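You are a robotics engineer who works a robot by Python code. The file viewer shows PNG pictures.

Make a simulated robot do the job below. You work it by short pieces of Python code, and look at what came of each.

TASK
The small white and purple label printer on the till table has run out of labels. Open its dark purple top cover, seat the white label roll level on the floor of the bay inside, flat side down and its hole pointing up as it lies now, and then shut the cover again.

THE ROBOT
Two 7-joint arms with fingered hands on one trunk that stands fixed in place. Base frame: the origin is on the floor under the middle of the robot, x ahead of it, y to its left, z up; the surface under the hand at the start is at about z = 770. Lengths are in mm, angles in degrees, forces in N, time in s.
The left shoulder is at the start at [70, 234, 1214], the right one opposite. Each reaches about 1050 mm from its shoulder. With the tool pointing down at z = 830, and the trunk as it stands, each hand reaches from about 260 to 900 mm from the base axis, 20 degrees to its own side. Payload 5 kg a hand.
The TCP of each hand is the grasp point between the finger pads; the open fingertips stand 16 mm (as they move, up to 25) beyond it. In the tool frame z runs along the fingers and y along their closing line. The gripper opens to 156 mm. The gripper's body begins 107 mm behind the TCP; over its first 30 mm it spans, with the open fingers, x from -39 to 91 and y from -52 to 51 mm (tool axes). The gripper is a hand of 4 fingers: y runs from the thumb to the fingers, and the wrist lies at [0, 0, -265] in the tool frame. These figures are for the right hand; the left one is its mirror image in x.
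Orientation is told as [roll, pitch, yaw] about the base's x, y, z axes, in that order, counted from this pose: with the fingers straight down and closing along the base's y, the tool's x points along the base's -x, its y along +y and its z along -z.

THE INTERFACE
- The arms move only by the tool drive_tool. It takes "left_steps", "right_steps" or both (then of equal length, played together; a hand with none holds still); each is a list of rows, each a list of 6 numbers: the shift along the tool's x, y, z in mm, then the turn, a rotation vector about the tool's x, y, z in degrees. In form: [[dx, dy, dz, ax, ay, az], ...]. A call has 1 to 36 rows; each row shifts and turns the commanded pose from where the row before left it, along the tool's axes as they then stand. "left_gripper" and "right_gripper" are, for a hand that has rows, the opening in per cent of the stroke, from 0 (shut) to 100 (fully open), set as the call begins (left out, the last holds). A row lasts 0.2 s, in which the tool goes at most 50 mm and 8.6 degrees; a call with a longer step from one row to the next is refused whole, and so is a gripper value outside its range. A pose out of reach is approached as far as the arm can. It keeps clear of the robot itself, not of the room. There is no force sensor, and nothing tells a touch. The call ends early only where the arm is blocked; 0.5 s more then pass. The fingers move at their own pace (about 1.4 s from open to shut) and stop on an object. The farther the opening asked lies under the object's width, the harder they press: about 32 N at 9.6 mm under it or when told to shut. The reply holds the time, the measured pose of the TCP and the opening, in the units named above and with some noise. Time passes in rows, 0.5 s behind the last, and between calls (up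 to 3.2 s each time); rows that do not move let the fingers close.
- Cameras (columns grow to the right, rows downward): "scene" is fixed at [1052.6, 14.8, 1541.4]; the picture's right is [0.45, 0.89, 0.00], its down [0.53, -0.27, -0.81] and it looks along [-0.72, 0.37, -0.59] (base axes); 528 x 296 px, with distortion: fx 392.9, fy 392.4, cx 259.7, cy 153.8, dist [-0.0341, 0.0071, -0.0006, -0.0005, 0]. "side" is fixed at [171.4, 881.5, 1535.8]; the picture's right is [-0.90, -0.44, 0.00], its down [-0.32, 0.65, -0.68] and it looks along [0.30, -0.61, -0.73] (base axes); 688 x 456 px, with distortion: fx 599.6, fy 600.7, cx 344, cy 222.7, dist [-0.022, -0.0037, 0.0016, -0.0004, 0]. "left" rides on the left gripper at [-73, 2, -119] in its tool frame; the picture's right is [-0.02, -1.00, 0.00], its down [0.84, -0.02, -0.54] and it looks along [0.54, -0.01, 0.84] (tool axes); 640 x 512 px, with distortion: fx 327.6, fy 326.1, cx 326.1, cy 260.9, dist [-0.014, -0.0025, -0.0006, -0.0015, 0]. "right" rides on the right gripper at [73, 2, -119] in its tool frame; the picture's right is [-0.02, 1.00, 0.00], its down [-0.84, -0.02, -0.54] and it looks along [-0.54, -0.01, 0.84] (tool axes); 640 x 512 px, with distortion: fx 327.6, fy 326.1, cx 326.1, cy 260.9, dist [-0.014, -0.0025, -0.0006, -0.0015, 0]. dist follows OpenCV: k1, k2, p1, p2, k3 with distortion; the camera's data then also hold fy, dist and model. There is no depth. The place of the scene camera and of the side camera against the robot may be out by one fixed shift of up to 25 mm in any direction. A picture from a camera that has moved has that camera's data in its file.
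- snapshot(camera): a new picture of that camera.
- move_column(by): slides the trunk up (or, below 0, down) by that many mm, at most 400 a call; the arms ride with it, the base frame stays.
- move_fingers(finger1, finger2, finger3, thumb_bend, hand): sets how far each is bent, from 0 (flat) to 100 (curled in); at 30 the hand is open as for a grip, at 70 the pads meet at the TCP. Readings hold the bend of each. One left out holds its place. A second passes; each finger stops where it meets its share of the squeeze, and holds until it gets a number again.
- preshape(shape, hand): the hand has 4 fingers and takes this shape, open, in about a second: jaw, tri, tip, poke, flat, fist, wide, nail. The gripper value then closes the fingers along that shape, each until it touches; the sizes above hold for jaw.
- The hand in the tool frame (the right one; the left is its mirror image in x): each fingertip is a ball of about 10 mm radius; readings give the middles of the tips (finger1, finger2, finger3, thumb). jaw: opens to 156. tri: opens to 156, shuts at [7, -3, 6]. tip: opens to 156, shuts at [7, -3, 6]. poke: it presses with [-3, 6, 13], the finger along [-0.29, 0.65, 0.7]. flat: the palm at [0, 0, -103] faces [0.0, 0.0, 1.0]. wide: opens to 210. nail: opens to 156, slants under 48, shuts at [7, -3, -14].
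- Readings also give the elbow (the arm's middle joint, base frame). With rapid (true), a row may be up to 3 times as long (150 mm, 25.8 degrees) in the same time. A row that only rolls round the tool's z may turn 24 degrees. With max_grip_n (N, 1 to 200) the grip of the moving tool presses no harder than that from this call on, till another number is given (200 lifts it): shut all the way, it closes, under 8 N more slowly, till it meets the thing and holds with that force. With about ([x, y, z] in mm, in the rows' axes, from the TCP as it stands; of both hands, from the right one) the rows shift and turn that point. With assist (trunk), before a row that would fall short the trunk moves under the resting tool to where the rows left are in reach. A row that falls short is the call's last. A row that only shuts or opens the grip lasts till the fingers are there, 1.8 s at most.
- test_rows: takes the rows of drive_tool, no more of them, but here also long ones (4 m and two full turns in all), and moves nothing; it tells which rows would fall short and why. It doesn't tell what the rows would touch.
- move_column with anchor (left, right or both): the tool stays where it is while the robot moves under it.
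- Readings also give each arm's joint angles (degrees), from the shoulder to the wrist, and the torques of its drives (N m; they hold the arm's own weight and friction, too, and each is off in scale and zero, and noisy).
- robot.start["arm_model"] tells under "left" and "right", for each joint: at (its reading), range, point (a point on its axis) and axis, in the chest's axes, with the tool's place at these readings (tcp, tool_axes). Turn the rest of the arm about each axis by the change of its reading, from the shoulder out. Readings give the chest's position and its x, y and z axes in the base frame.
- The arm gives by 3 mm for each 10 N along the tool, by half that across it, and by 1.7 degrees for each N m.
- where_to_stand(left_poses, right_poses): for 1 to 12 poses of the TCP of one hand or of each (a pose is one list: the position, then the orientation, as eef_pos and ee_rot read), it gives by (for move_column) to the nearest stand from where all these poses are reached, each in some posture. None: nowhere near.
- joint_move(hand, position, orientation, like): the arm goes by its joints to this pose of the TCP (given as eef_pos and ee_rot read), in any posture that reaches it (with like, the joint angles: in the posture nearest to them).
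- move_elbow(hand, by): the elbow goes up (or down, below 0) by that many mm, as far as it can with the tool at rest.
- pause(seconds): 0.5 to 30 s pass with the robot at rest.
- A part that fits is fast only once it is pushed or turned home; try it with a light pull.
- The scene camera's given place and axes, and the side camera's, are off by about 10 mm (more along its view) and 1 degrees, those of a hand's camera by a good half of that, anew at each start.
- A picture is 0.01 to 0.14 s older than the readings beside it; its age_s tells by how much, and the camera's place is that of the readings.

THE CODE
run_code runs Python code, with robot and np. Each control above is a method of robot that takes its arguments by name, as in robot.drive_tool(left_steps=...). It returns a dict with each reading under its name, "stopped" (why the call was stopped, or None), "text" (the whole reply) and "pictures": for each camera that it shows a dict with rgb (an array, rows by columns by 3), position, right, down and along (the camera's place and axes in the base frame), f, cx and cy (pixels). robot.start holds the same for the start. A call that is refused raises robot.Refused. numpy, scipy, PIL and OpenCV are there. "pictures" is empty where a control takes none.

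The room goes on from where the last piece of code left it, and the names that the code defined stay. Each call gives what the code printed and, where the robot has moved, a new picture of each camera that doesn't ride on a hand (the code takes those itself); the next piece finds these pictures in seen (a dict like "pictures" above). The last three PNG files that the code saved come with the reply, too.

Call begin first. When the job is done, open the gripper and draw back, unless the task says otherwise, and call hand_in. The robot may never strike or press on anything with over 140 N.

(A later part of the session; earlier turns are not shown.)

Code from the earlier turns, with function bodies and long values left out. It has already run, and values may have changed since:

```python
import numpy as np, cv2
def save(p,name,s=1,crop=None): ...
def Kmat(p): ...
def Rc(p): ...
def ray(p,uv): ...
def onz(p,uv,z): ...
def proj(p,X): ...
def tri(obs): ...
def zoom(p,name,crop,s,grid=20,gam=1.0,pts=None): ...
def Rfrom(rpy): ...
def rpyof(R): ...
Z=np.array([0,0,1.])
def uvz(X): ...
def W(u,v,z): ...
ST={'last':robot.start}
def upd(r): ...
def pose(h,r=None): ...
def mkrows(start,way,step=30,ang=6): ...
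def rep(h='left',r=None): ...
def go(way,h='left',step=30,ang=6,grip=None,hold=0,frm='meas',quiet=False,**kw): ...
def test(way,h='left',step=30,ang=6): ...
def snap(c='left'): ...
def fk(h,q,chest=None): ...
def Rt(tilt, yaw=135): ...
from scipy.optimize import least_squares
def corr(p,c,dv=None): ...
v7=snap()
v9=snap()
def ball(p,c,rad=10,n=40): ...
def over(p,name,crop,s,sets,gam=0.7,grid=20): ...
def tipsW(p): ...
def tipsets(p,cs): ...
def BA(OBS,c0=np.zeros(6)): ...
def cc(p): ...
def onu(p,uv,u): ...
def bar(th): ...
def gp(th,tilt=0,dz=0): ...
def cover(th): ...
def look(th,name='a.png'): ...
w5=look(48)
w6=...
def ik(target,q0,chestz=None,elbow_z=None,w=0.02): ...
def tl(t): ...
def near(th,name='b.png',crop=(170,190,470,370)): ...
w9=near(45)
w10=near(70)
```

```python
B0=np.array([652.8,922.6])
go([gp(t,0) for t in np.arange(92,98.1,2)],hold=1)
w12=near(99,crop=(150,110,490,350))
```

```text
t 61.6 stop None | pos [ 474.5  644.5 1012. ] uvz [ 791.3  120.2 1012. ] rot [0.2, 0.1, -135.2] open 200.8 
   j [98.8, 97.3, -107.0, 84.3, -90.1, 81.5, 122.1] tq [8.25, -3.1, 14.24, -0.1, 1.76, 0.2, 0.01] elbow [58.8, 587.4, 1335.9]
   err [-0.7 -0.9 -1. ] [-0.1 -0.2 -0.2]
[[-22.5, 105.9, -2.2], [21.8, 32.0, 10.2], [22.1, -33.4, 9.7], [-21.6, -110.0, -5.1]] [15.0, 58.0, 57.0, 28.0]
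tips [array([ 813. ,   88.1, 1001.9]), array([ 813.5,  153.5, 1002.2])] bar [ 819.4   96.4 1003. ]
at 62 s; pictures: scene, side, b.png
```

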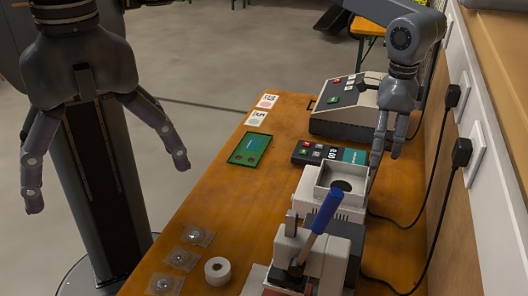

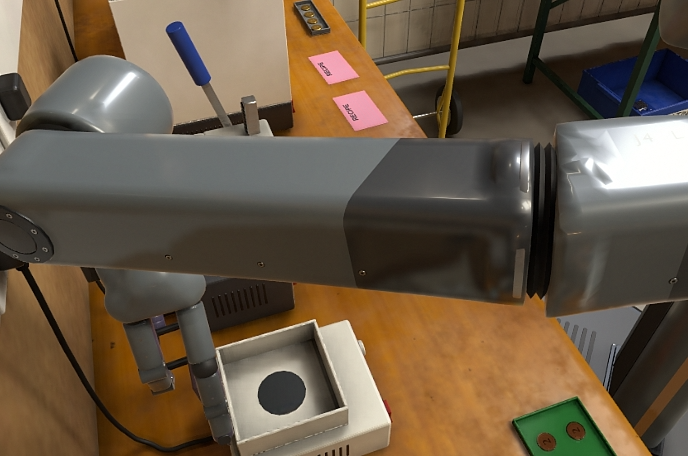

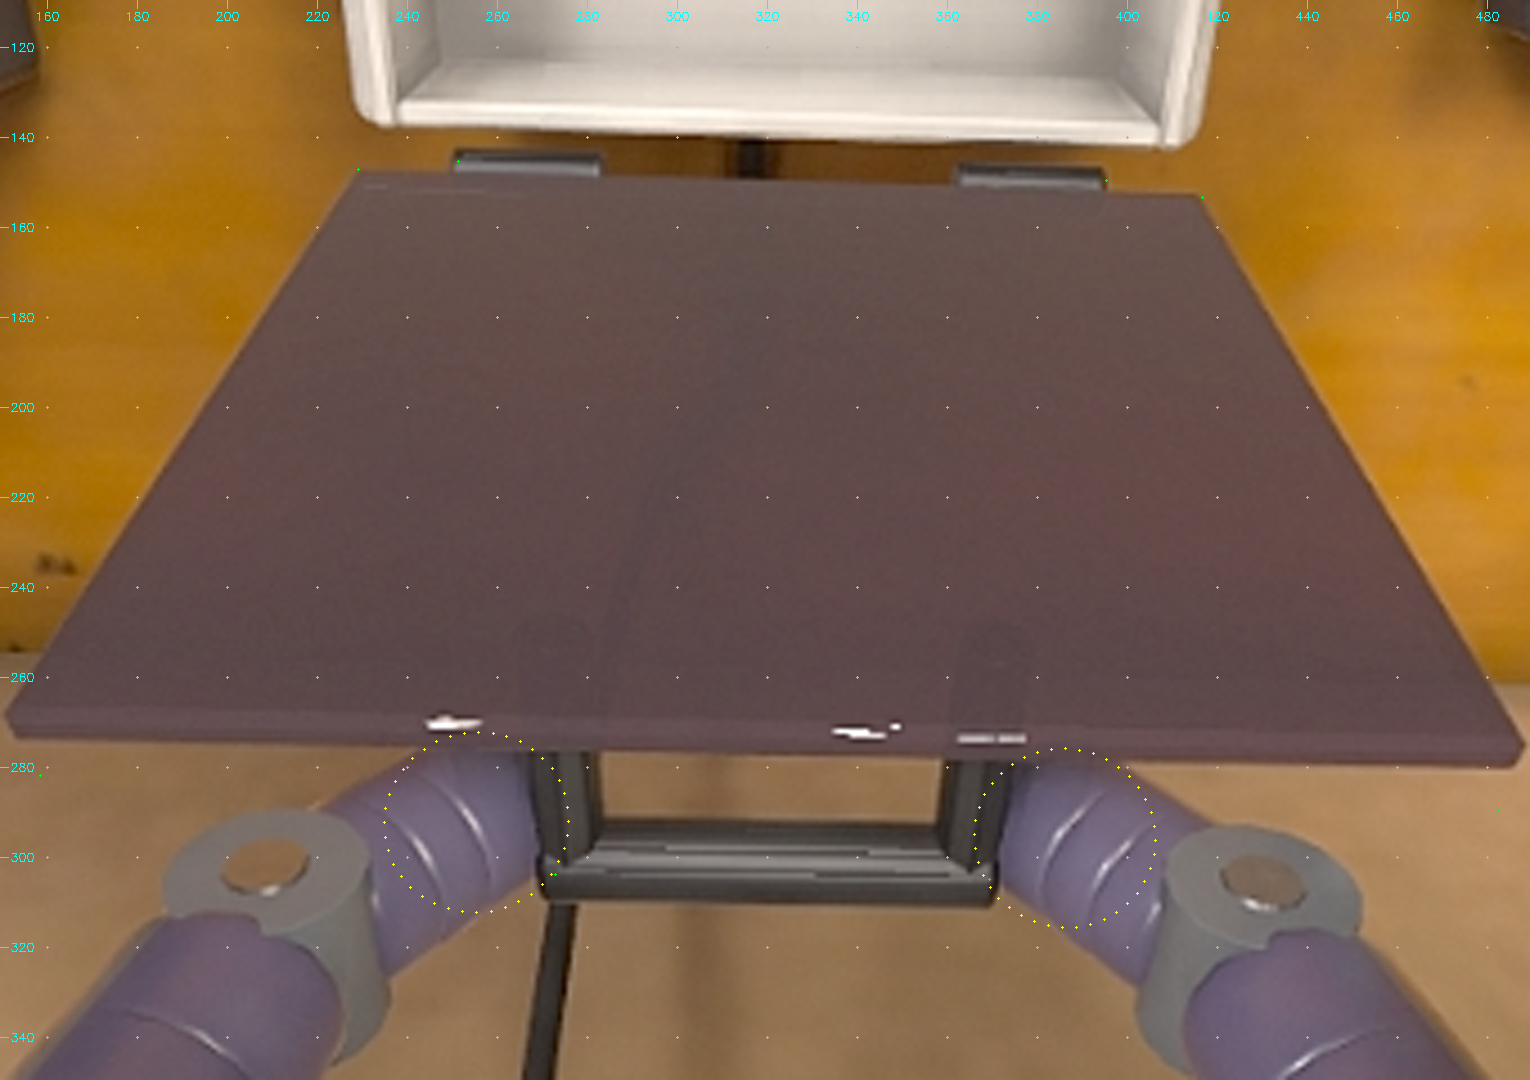

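```python
B0=np.array([651.0,923.2])
go([gp(t,0) for t in (100,102,104)],hold=1)
def corners(w,ths):
    for th in ths: print(th,proj(cc(w),cover(th))[[1,2,4,5]].round(1).tolist())
w13=near(103,crop=(140,90,500,350));corners(w13,(98,100,102,104,106))
```

```text
t 62.8 stop None | pos [ 481.9  653.5 1007.7] uvz [ 802.8  121.3 1007.7] rot [0.1, -0.3, -135.0] open 200.8 
   j [98.1, 95.3, -107.4, 81.1, -88.9, 80.9, 120.6] tq [10.97, -2.77, 16.59, -2.27, 0.76, -1.47, -0.05] elbow [67.5, 586.2, 1339.9]
   err [-2.  -0.6 -1.5] [-0.3  0.1  0. ]
[[-22.5, 105.9, -2.2], [22.0, 33.1, 10.8], [22.2, -32.5, 9.5], [-21.6, -110.0, -5.1]] [15.0, 57.0, 58.0, 28.0]
tips [array([824.8,  88.2, 996.8]), array([825. , 153.8, 998. ])] bar [827.   96.4 999.2]
98 [[139.9, 259.0], [500.0, 268.6], [268.3, 290.2], [373.5, 291.6]]
100 [[144.3, 268.6], [495.2, 277.6], [269.3, 294.3], [372.2, 295.6]]
102 [[148.6, 277.3], [490.5, 285.9], [270.3, 297.9], [370.8, 299.3]]
104 [[152.9, 285.3], [485.8, 293.5], [271.3, 301.1], [369.5, 302.4]]
106 [[157.2, 292.6], [481.2, 300.3], [272.3, 303.9], [368.3, 305.2]]
at 63 s; pictures: scene, side, b.png
```

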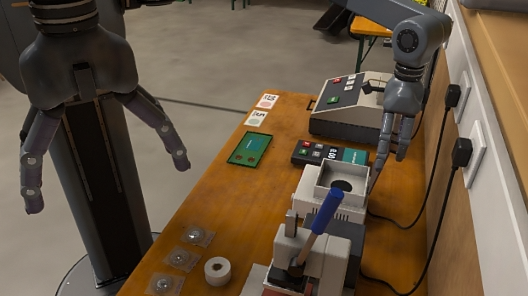

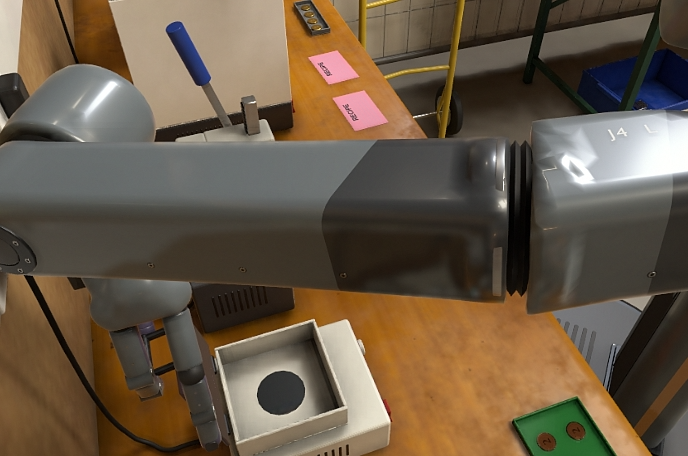

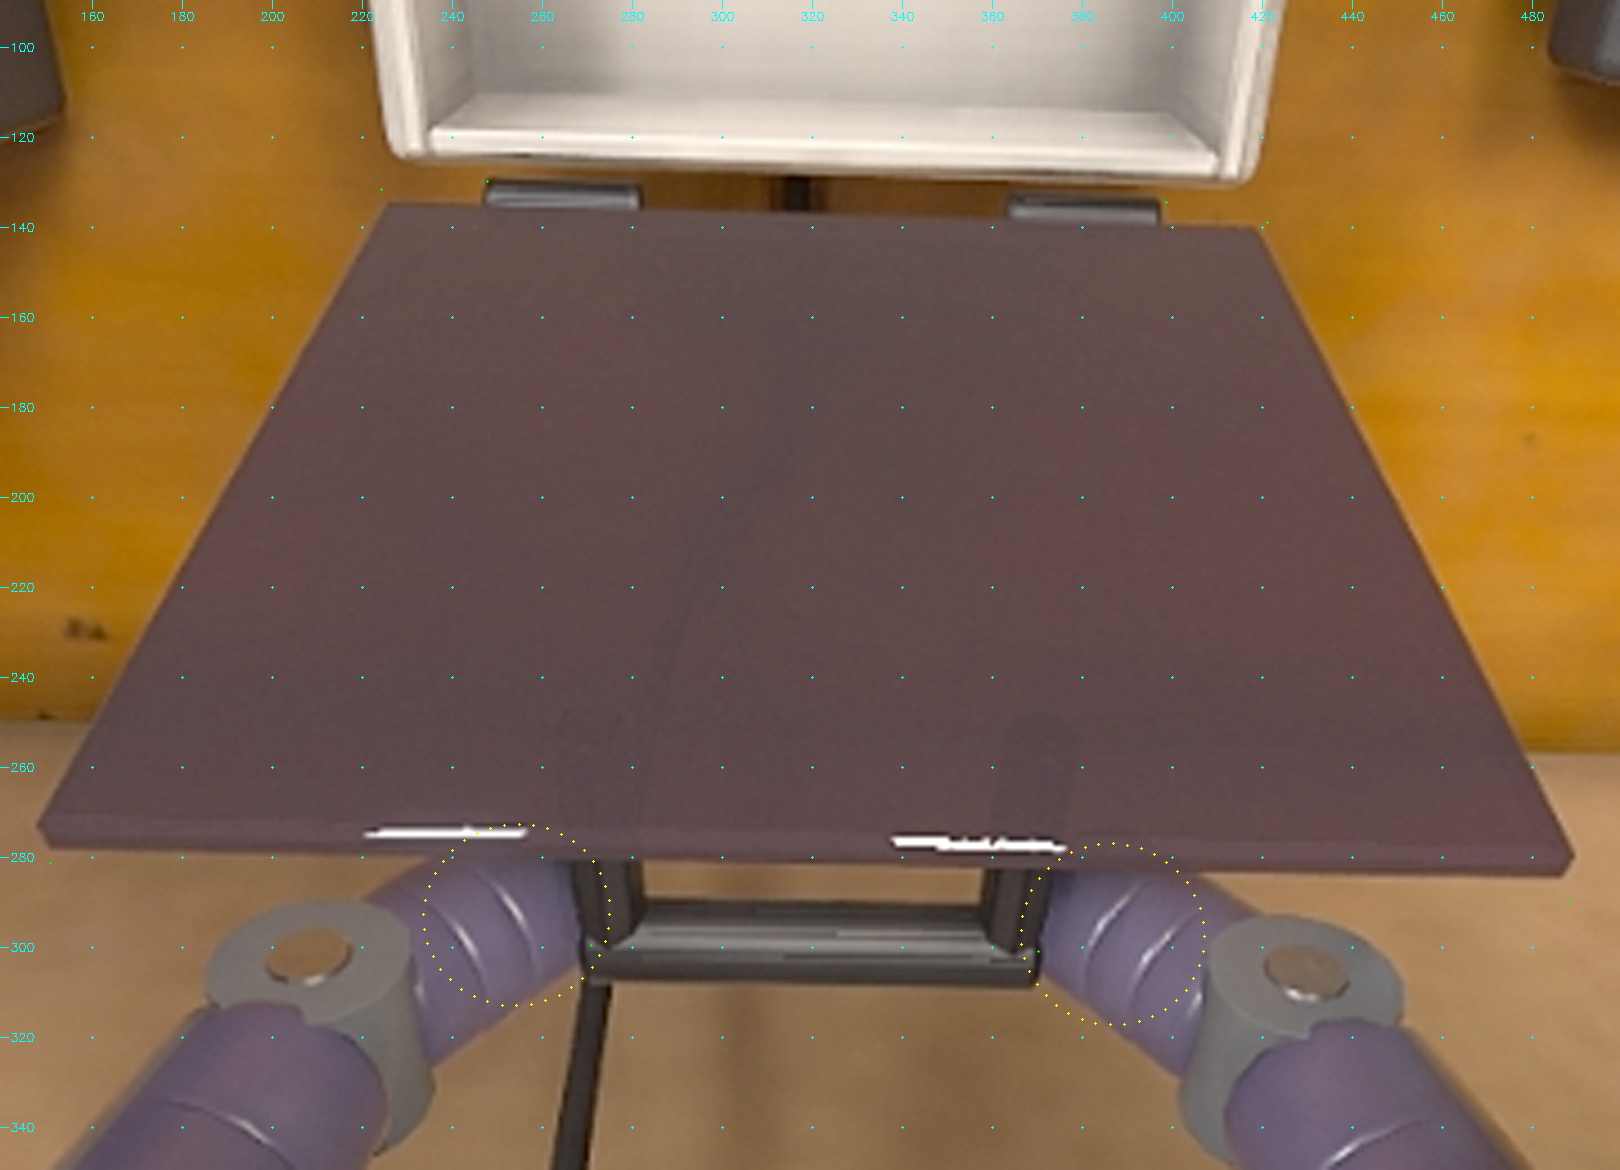

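```python
go([gp(101.5,0)],hold=1)
r=upd(robot.move_fingers(finger2=50,finger3=50,hand='left'))
r=upd(robot.pause(seconds=1.0));rep()
w14=near(100,crop=(140,90,500,350));corners(w14,(96,98,100,102))
```

```text
t 63.4 stop None | pos [ 481.9  650.7 1008.9] uvz [ 800.9  119.4 1008.9] rot [0.1, -0.2, -135.1] open 200.8 
   j [98.2, 95.8, -107.0, 82.2, -89.6, 81.2, 121.4] tq [11.99, -2.82, 18.23, -1.53, 1.41, -1.1, -0.09] elbow [67.2, 588.5, 1338.5]
   err [ 1.3 -0.  -2.7] [-0.2  0.1 -0.1]
t 65.7 stop None | pos [ 482.   650.6 1011. ] uvz [ 800.9  119.2 1011. ] rot [-0.1, 0.1, -135.2] open 199.2 
   j [98.2, 95.9, -106.9, 82.2, -89.7, 81.1, 121.3] tq [10.75, -2.47, 16.09, -0.78, 1.53, -0.09, 0.0] elbow [67.2, 588.5, 1338.5]
[[-22.5, 105.9, -2.2], [22.4, 48.4, 6.6], [22.3, -48.1, 5.8], [-22.1, -108.6, -3.7]] [15.0, 50.0, 50.0, 26.0]
tips [array([ 823.1,   70.8, 1004.4]), array([ 823.3,  167.3, 1005.3])] bar [ 821.4   96.4 1002.1]
96 [[144.1, 245.0], [504.1, 254.6], [271.5, 281.2], [376.9, 282.6]]
98 [[148.3, 255.1], [499.3, 264.2], [272.4, 285.7], [375.5, 287.1]]
100 [[152.4, 264.5], [494.6, 273.1], [273.3, 289.8], [374.1, 291.1]]
102 [[156.5, 273.0], [490.0, 281.2], [274.3, 293.4], [372.7, 294.6]]
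at 66 s; pictures: scene, side, b.png
```

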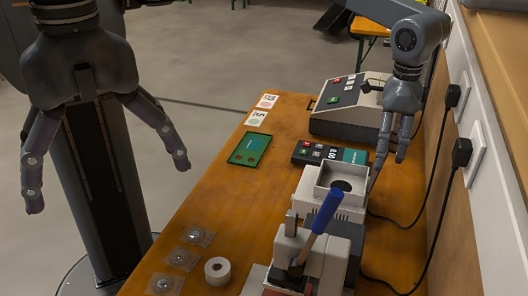

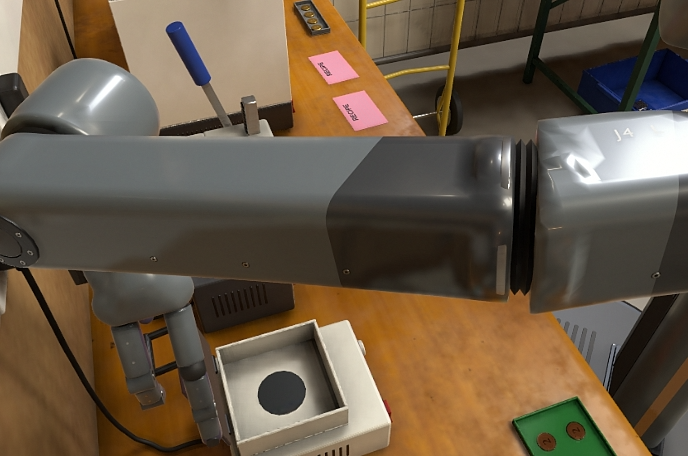

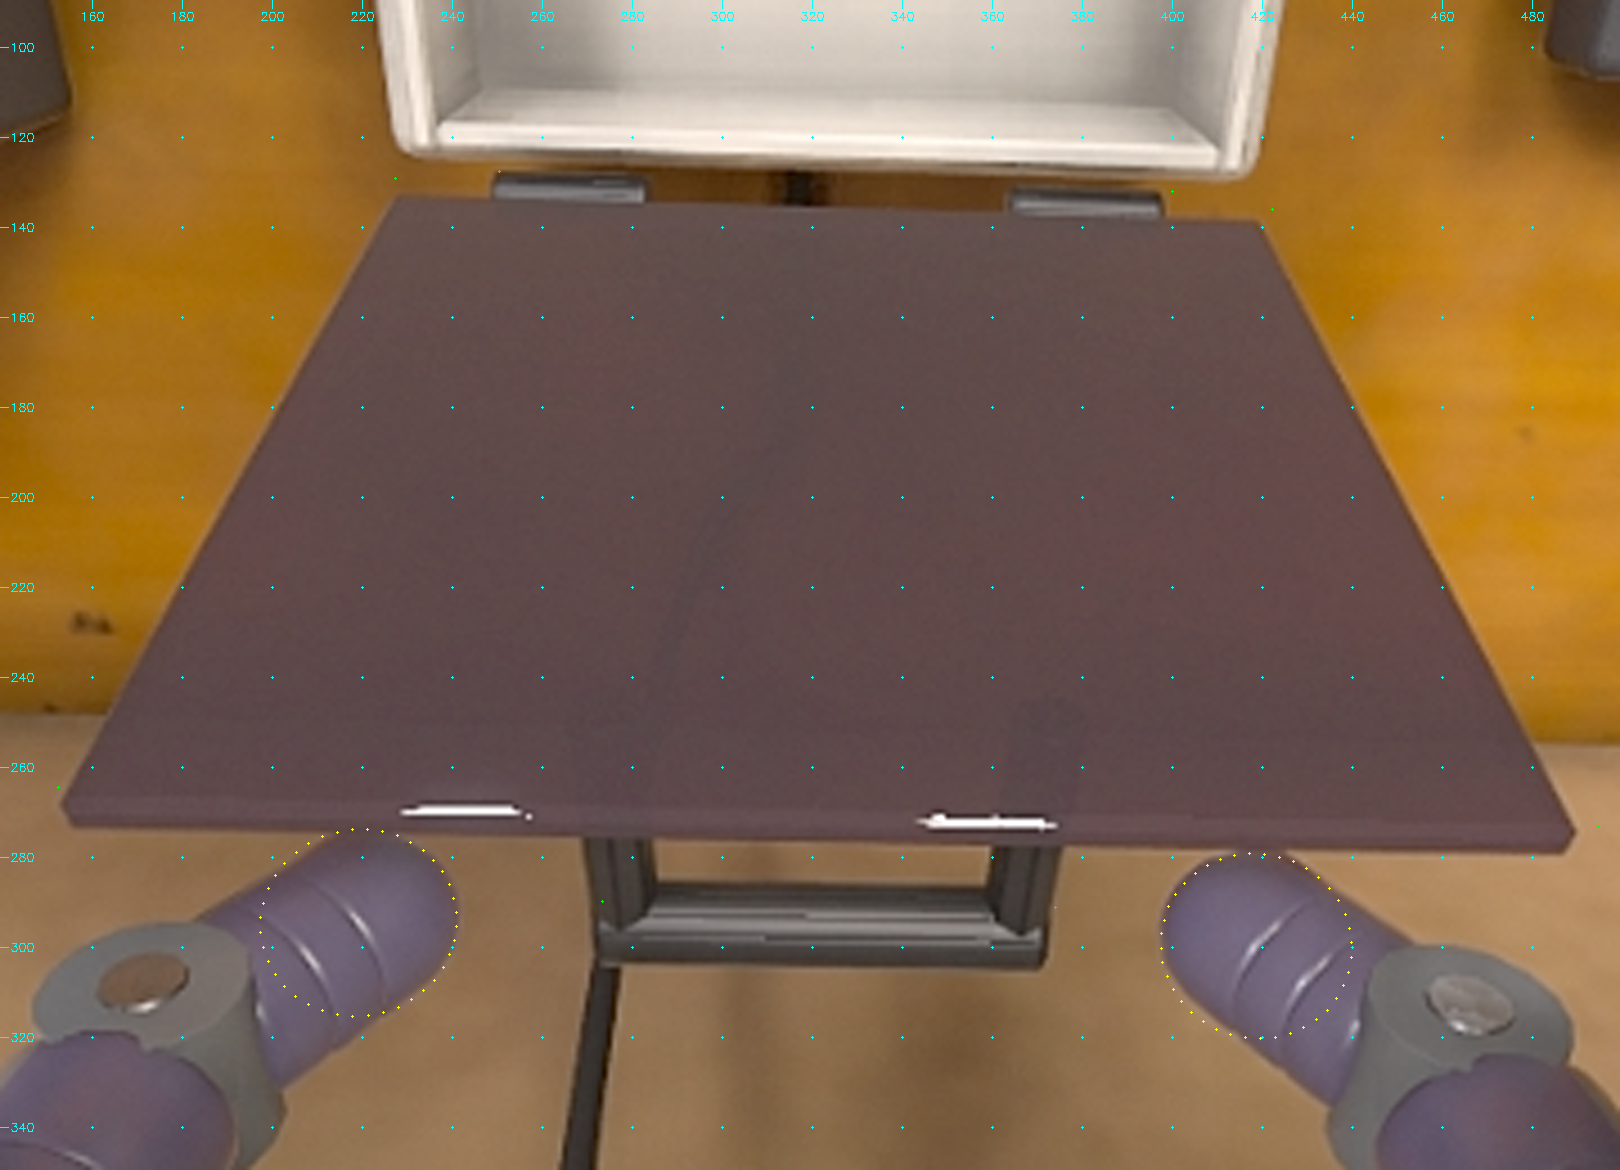

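```python
PREL=pose('left')
p,R=PREL
go([(p+Z*65,Rt(0,225)),(W(690,121,1085),Rt(0,225))],step=20)
b1=snap();save(b1,'a.png',2)
go([(W(640,121,1040),Rt(-10,225))],step=20)
b2=snap();save(b2,'b.png',2)
```

```text
t 68.1 stop None | pos [ 403.3  573.6 1083.7] uvz [ 690.8  120.4 1083.7] rot [0.2, 0.4, -134.6] open 199.2 
   j [102.2, 111.0, -98.3, 106.1, -93.5, 93.8, 130.7] tq [5.55, -3.77, 16.02, -0.06, 1.64, -0.11, -0.07] elbow [-22.7, 573.0, 1320.5]
   err [ 1.   0.1 -1.3] [ 0.1 -0.4  0.4]
t 69.3 stop None | pos [ 366.   537.9 1040.7] uvz [ 639.2  121.6 1040.7] rot [-0.1, -10.3, -135.1] open 199.2 
   j [98.2, 111.0, -102.6, 106.3, -87.6, 94.1, 130.6] tq [5.09, -1.77, 15.85, 0.45, 1.82, 0.11, -0.06] elbow [-24.9, 571.6, 1322.8]
   err [-1.  -0.2  0.7] [-0.1  0.3 -0.1]
at 69 s; pictures: scene, side, a.png, b.png
```

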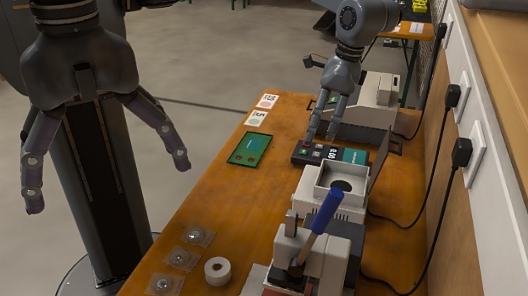

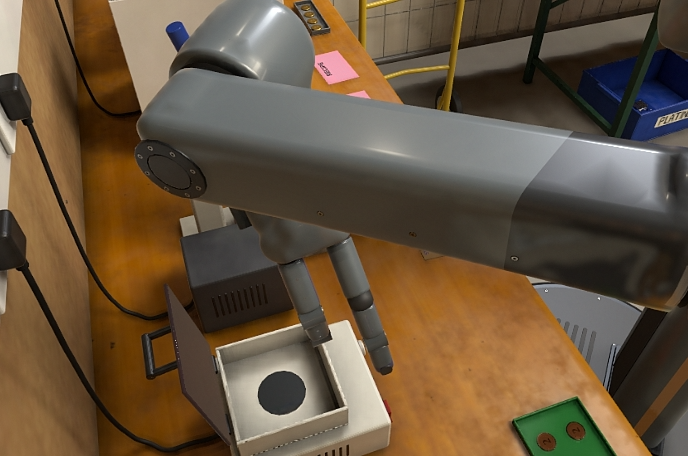

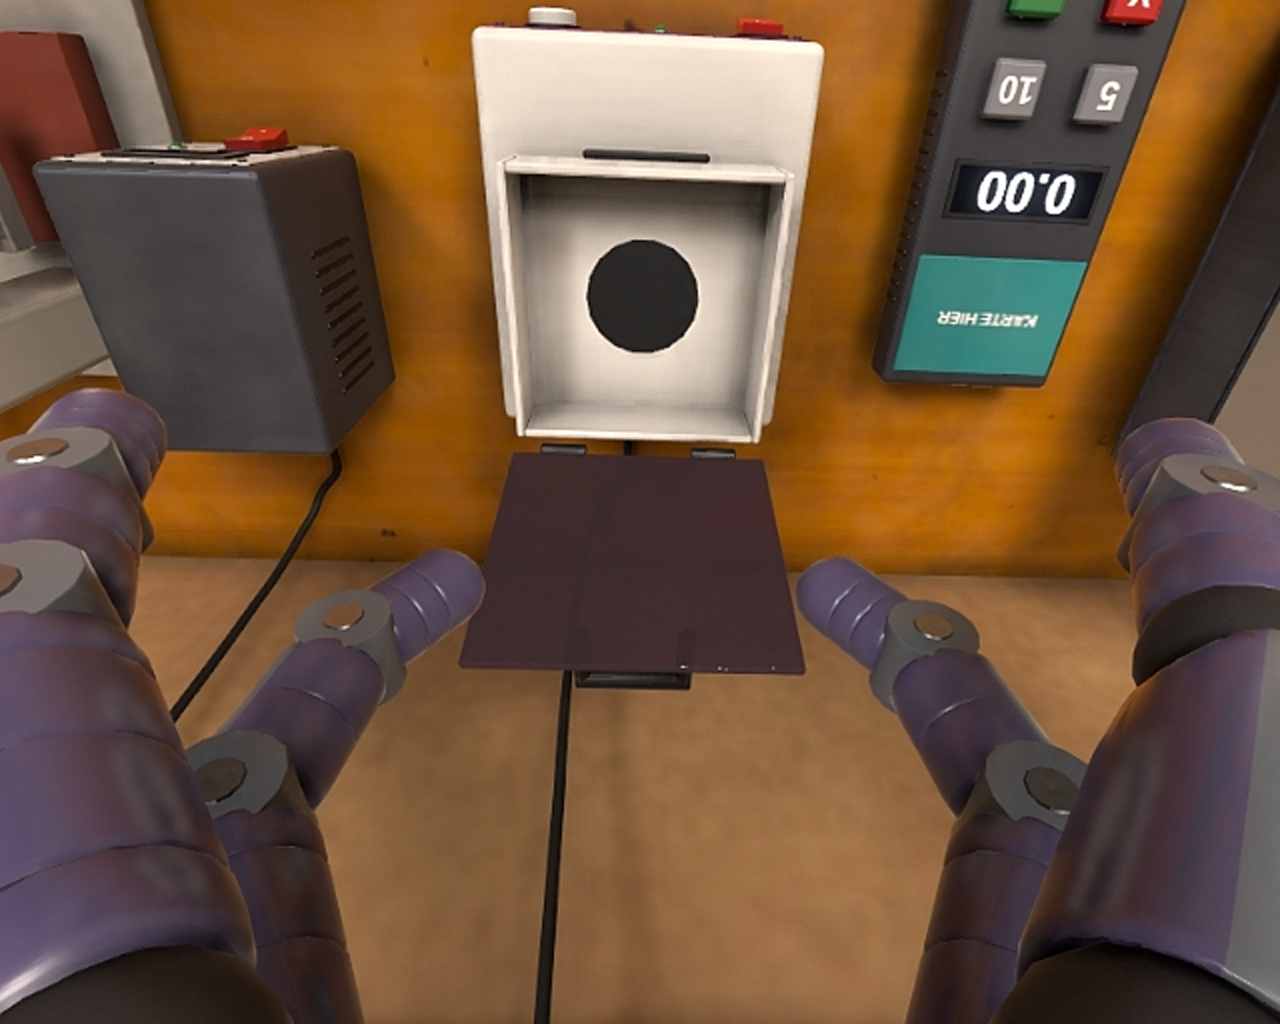

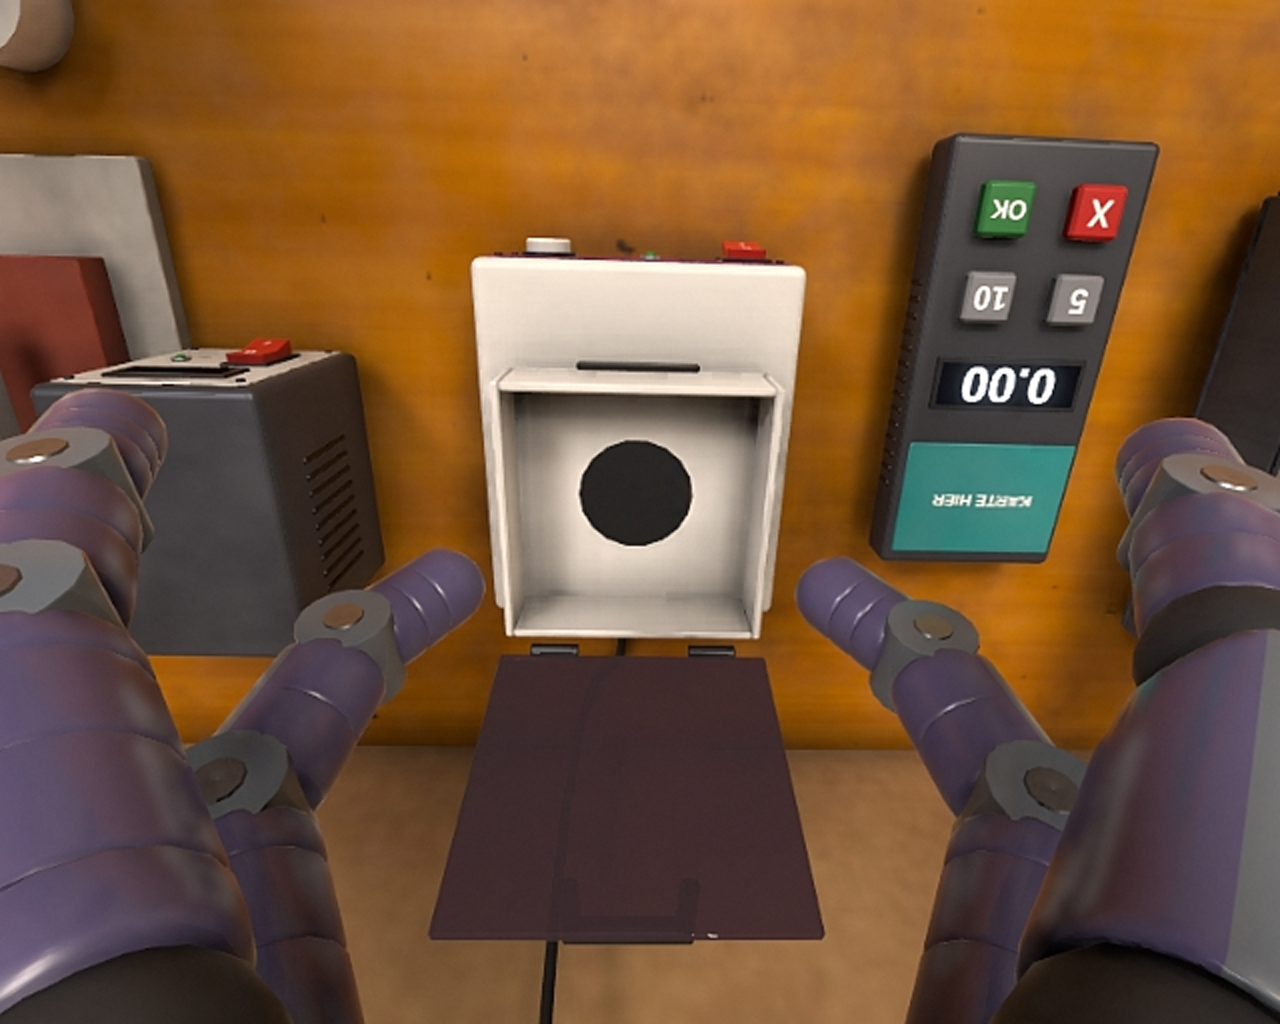

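```python
def edgepts(p,seed,thr=None,win=60,dark=True):
    g=cv2.cvtColor(np.ascontiguousarray(p['rgb']),cv2.COLOR_RGB2GRAY).astype(float)
    from scipy.ndimage import map_coordinates
    out=[]
    for a in np.linspace(0,2*np.pi,48,endpoint=False):
        rr=np.arange(seed[2],seed[3],0.25);xs=seed[0]+rr*np.cos(a);ys=seed[1]+rr*np.sin(a)
        val=map_coordinates(g,[ys,xs],order=1);d=np.gradient(val)*(1 if dark else -1)
        d=np.convolve(d,np.ones(5)/5,'same');i=np.argmax(d);out.append((xs[i],ys[i]))
    return np.array(out)
def fitcirc(obs,x0,fixz=None):
    def f(x):
        z=x[2] if fixz is None else fixz;r=[]
        for p,e in obs:
            q=np.array([onz(p,uv,z) for uv in e]);r.append(np.linalg.norm(q[:,:2]-x[:2],axis=1)-x[3])
        return np.concatenate(r)
    s=least_squares(f,x0,loss='soft_l1',f_scale=0.5);return s.x,np.median(abs(s.fun))
sc=W(698,121,851)
obs=[]
for p in (b1,b2,w5,w9,w10):
    u,v=proj(cc(p),sc)[0];e=edgepts(p,(u,v,15,44));obs.append((cc(p),e));x,res=fitcirc([obs[-1]],[*sc,28],851);print(uvz(x[:3]),x[3],res)
u,v=proj(cc(w6),sc)[0];e=edgepts(w6,(u,v+4,12,48));e=e[e[:,1]>172];obs.append((cc(w6),e))
x,res=fitcirc([obs[-1]],[*sc,28],851);print(uvz(x[:3]),x[3],res)
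x,res=fitcirc(obs,[*sc,28]);print('all',uvz(x[:3]),x[3],res)
zoom(b1,'a.png',(235,65,410,240),6,gam=1.3)
zoom(b2,'b.png',(235,170,410,340),6,gam=1.3)
```

```text
[699.7 120.5 851.5] 29.11026613784151 0.15777394861316374
[697.2 121.8 851. ] 29.130495747113628 0.15576012641965598
[700.3 120.5 850.7] 29.052032783870718 0.14325779050333587
[699.5 121.6 851. ] 29.146402324447877 0.11821207309535353
[700.7 121.1 851.2] 29.134475398901262 0.11430494455972706
[695.4 121.2 851.1] 28.915692483911567 1.310624834179535
all [701.1 121.  846.2] 29.593569081386487 0.4554124864660736
at 69 s; pictures: a.png, b.png
```

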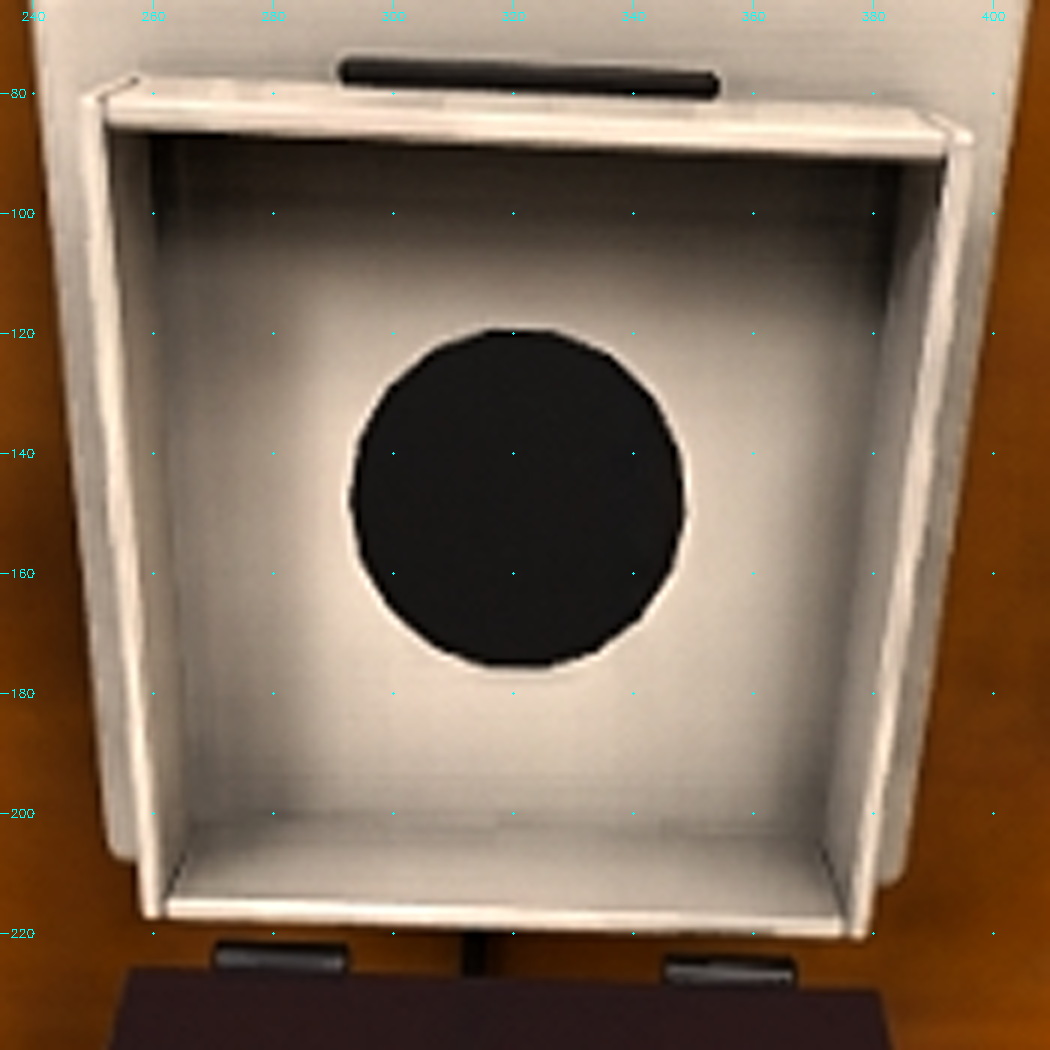

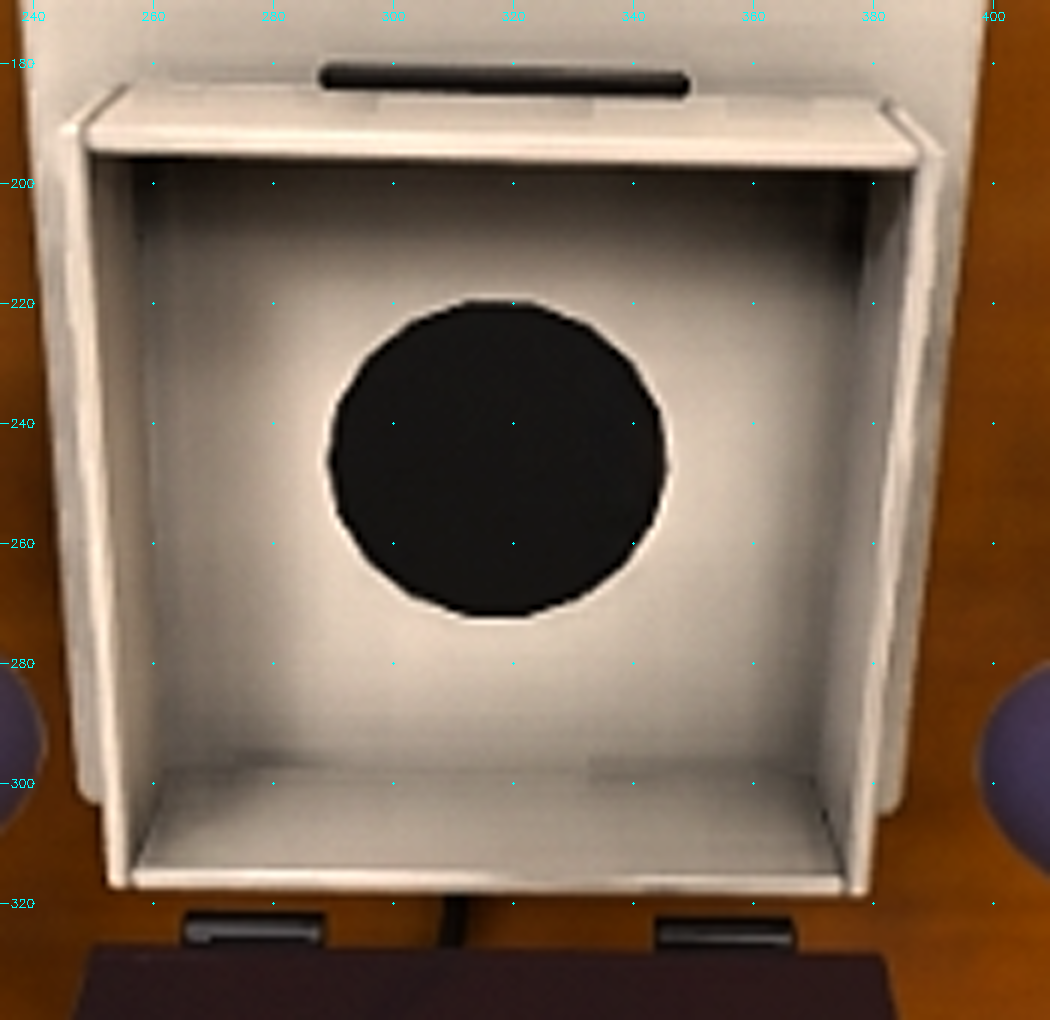

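```python
def toolpt(p,uv,x):
    o,d=ray(cc(p),uv);t,R=p['tool'];o=R.T@(o-t);d=R.T@d;return o+d*(x-o[0])/d[0]
for nm,p,pts in [('v9 f2',v9,[(298,457),(195,574)]),('v9 f3',v9,[(660,462),(758,579)]),('v7 f2',v7,[(282,459)]),('v7 f3',v7,[(676,464)])]:
    for x in (9,11): print(nm,x,[toolpt(p,np.array(uv)/1.5,x) for uv in pts])
for nm,p,pts in [('v7 f1',v7,[(244,316),(96,410)]),('v7 th',v7,[(698,335)])]:
    for x in (-35,-33): print(nm,x,[toolpt(p,np.array(uv)/1.5,x) for uv in pts])
for z in (888,890):
  print([uvz(onz(cc(b1),uv,z)) for uv in [(252.3,86),(392,91),(262,214),(375,217)]])
pr,Rr=pose('right')
go([(pr+np.array([-30,-110,20]),Rr)],h='right',step=25)
upd(robot.preshape(shape='jaw',hand='left'))
go([(W(520,60,1040),Rt(0,225)),(W(450,-196,950),Rt(0,225))],step=30)
r1=snap();save(r1,'a.png',2)
```

```text
v9 f2 9 [array([  9. ,  49.9, -15.7]), array([  9. ,  59.6, -53.3])]
v9 f2 11 [array([ 11. ,  50.9, -13.4]), array([ 11. ,  60.9, -51.8])]
v9 f3 9 [array([  9. , -50.1, -15.1]), array([  9. , -60.1, -53.1])]
v9 f3 11 [array([ 11. , -51.2, -12.8]), array([ 11. , -61.5, -51.6])]
v7 f2 9 [array([  9. ,  53.9, -16.6])]
v7 f2 11 [array([ 11. ,  55. , -14.3])]
v7 f3 9 [array([  9. , -54.4, -15.8])]
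v7 f3 11 [array([ 11. , -55.6, -13.5])]
v7 f1 -35 [array([-35. ,  52.1, -20.5]), array([-35. ,  60.7, -56. ])]
v7 f1 -33 [array([-33. ,  54.3, -16.2]), array([-33. ,  63.2, -53.2])]
v7 th -35 [array([-35. , -45.6, -24. ])]
v7 th -33 [array([-33. , -47.7, -19.9])]
[array([639.7,  60.5, 888. ]), array([638.8, 179.8, 888. ]), array([759.3,  60.8, 888. ]), array([758.6, 179.6, 888. ])]
[array([639.5,  60.9, 890. ]), array([638.6, 179.4, 890. ]), array([758.4,  61.1, 890. ]), array([757.7, 179.2, 890. ])]
t 70.7 stop None | pos [ 582.4  -88.6 1259.2] uvz [ 349.2 -474.5 1259.2] rot [0.1, -0.1, 0.1] open 155.9 
   j [101.5, 39.0, -82.1, 88.8, -81.1, 105.0, 141.5] tq [25.91, -1.06, 15.81, -3.07, 1.72, 0.14, 0.37] elbow [357.2, -432.2, 1409.1]
   err [0.6 0.4 0.4] [ 0.1 -0.1  0.1]
t 78.3 stop None | pos [424.6 234.  973.3] uvz [ 465.7 -134.8  973.3] rot [0.0, -1.0, -135.3] open 156.2 
   j [-32.4, 146.0, 3.3, 125.4, -59.8, 35.1, 172.7] tq [16.39, 6.79, 8.33, -3.94, 0.98, -0.17, -0.06] elbow [252.5, 426.1, 1575.0]
   err [-32.2  54.4  23.3] [-0.7  0.7 -0.3]
at 78 s; pictures: scene, side, a.png
```

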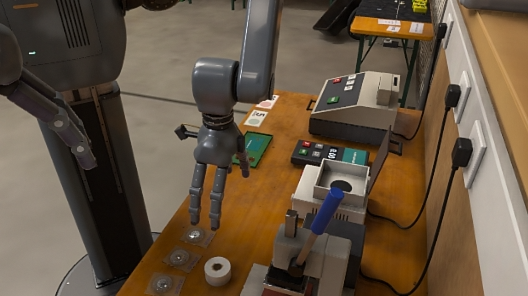

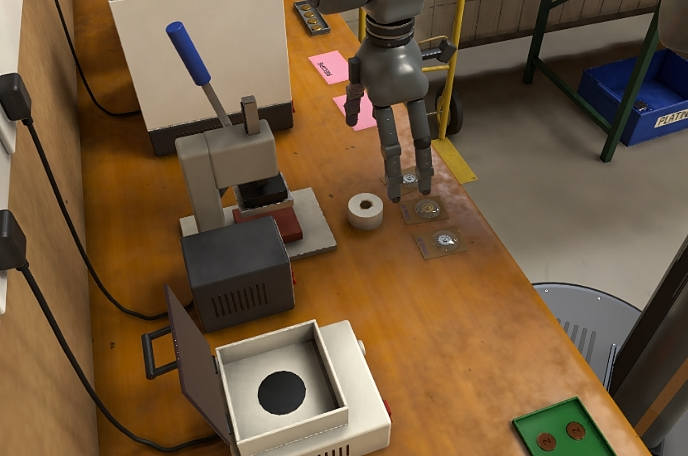

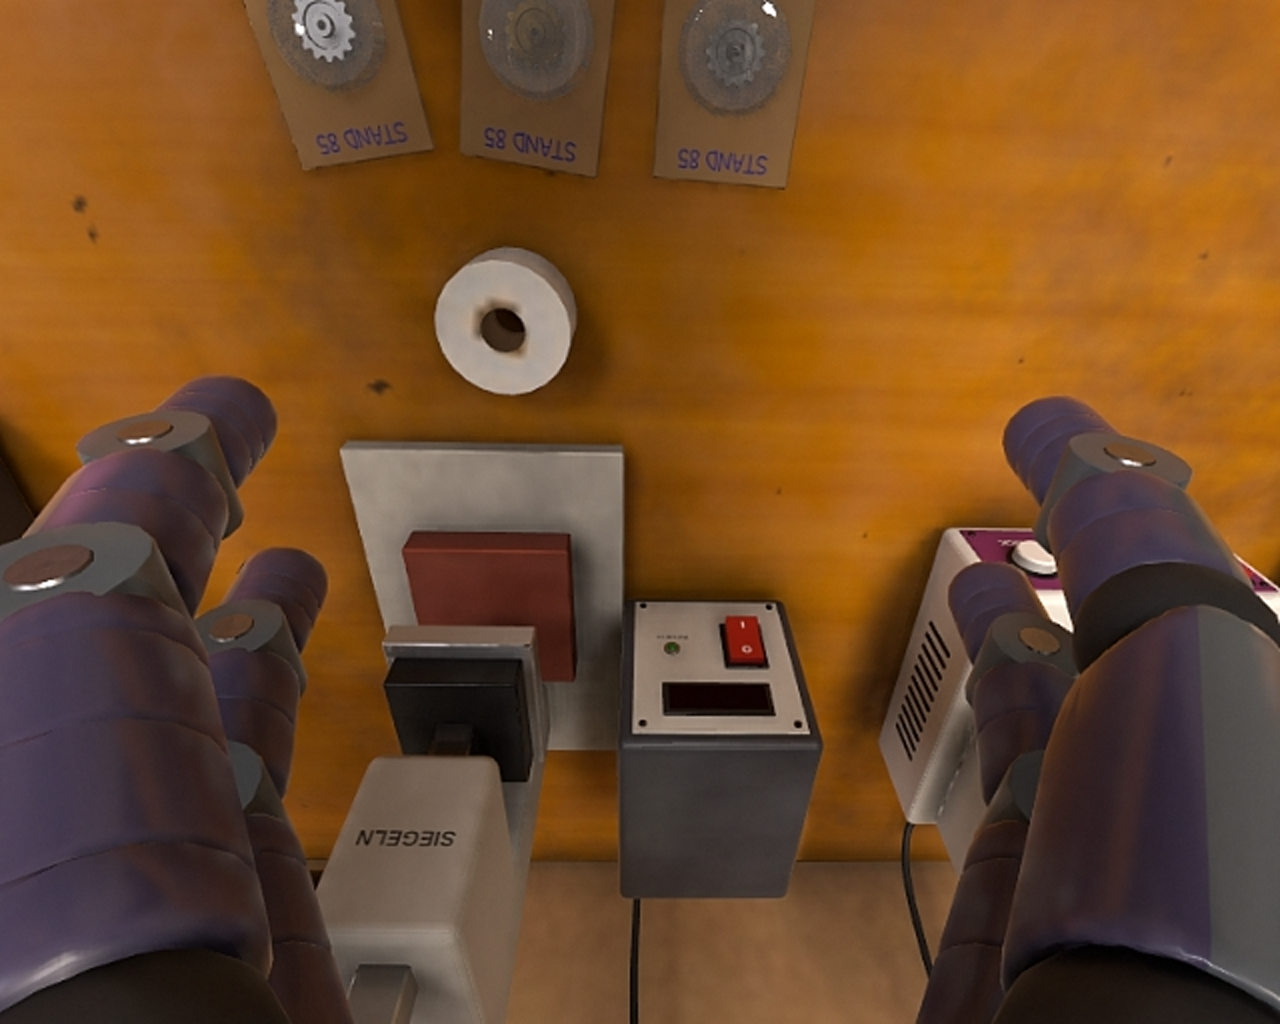

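```python
print(ST['last']['text'][:300])
q0=np.array(ST['last']['left_joint angles'])
for cz in (1214,1342):
  for dez in (0,100,180):
    for yw in (225,205):
        q,e,el=ik((W(470,-196,803),Rfrom([0,0,yw])),np.array([30,110,-30,115,-70,60,150.]),cz,cz+dez);print(cz,dez,yw,q,round(e,1),el)
zoom(r1,'a.png',(205,110,305,210),9,gam=1.0,grid=10)
```

```text
time_s: 78.3
left_eef_pos: [424.6, 234.0, 973.3]
left_ee_rot: [0.0, -1.0, -135.3]
left_opening: 156.2
left_shape: jaw
left_bend: [30.0, 30.0, 30.0, 30.0]
left_fingertips: [[-21.8, 87.7, 6.3], [22.3, 88.7, 6.6], [22.3, -88.2, 6.0], [-22.1, -88.4, 6.0]]
left_joint angles: [-32.4, 146.0, 3.3, 125.4, -5
1214 0 225 [  93.9   62.3 -114.3  114.3  -97.1   70.3  187.8] 0.0 [ 259.4  531.  1213.7]
1214 0 205 [  93.9   62.4 -114.3  114.3  -97.1   70.3  167.8] 0.0 [ 259.4  531.  1213.7]
1214 100 225 [-59.4 130.6  33.9 114.3 -83.1  53.8 187.9] 0.0 [ 291.8  488.7 1314.1]
1214 100 205 [-59.4 130.6  33.9 114.3 -83.1  53.8 167.9] 0.0 [ 291.7  488.7 1314.1]
1214 180 225 [-47.6 147.5  16.2 115.2 -65.2  37.6 181.4] 0.0 [ 313.1  414.6 1394. ]
1214 180 205 [-47.6 147.5  16.2 115.2 -65.2  37.6 161.4] 0.0 [ 313.1  414.6 1394. ]
1342 0 225 [  95.1   48.4 -134.1  103.4  -96.9   50.1  191.2] 0.0 [ 321.3  480.7 1341.7]
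1342 0 205 [  95.1   48.4 -134.1  103.4  -96.9   50.1  171.2] 0.0 [ 321.3  480.7 1341.7]
1342 100 225 [-66.5 155.5  16.2 104.  -70.   26.1 186.8] 0.0 [ 378.7  370.8 1442. ]
1342 100 205 [-66.5 155.5  16.2 104.  -70.1  26.1 166.8] 0.0 [ 378.7  370.9 1442. ]
1342 180 225 [-59.3 179.7   0.4 121.4  55.3  -0.8  79.7] 2.5 [ 388.1  235.  1493.4]
1342 180 205 [-59.3 179.7   0.3 121.4  54.6  -0.7  60.3] 2.5 [ 388.1  235.1 1493.3]
at 78 s; pictures: a.png
```

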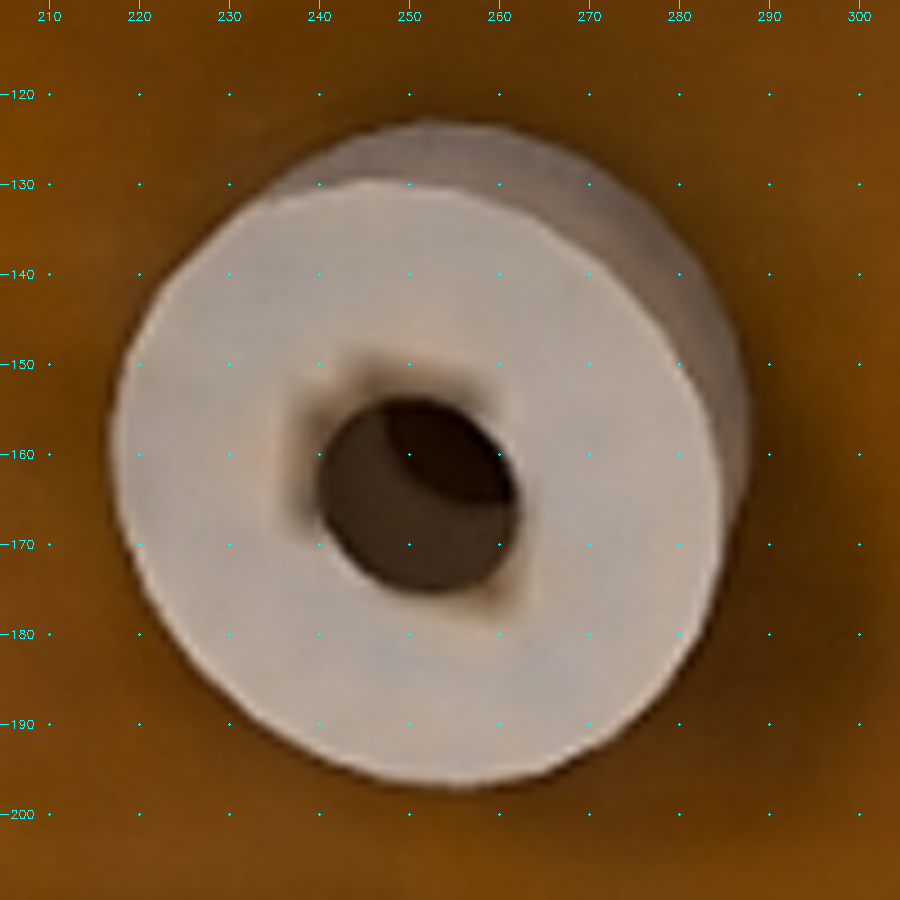

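```python
_go=go
def go(way,h='left',step=30,ang=6,**kw):
    rows,end=mkrows(pose(h),way,step,ang)
    r=robot.test_rows(**{h+'_steps':rows[:36]})
    if 'every row' not in r['text']:
        print('NOT MOVED:',r['text']);raise RuntimeError('short')
    return _go(way,h=h,step=step,ang=ang,**kw)
p,R=pose('left')
go([(p,Rfrom([0,0,150]))])
r=upd(robot.move_column(by=-128,anchor='left'));rep()
r=upd(robot.move_elbow(hand='left',by=-120));rep()
go([(W(470,-170,930),Rfrom([0,0,135]))],grip=62)
r2=snap();save(r2,'a.png',2)
```

```text
t 81.3 stop None | pos [426.3 235.3 974. ] uvz [ 467.8 -135.1  974. ] rot [-0.3, 0.2, 150.1] open 156.2 
   j [-37.3, 129.8, 13.6, 124.7, -77.9, 48.8, 108.4] tq [15.2, 9.07, 11.19, -2.32, 1.19, -0.19, 0.01] elbow [235.2, 498.0, 1510.5]
   err [1.7 1.3 0.7] [ 0.2 -0.3  0.1]
t 83.8 stop None | pos [424.9 235.  973.9] uvz [ 466.6 -134.3  973.9] rot [-0.3, 0.1, 150.2] open 156.2 
   j [-16.7, 123.3, 12.7, 128.0, -67.8, 65.9, 102.1] tq [12.53, 11.19, 12.3, -5.25, 1.37, -0.17, -0.01] elbow [157.3, 521.0, 1400.1]
t 85.6 stop None | pos [426.9 233.7 971.8] uvz [ 467.1 -136.6  971.8] rot [-0.3, 0.2, 150.1] open 156.2 
   j [-45.6, 104.7, 46.3, 127.3, -82.4, 83.5, 107.5] tq [13.69, 9.65, 13.56, -2.15, 1.59, -0.15, -0.02] elbow [164.9, 565.3, 1280.2]
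t 86.8 stop None | pos [451.8 213.4 931.5] uvz [ 470.4 -168.6  931.5] rot [0.2, 0.4, 134.6] open 105.6 
   j [-49.4, 114.1, 42.9, 122.5, -81.3, 74.1, 93.5] tq [15.92, 7.74, 13.96, -2.19, 1.41, -0.21, 0.03] elbow [210.0, 542.0, 1305.8]
   err [-0.7  1.3  1.5] [-0.4 -0.1 -0.4]
at 87 s; pictures: scene, side, a.png
```

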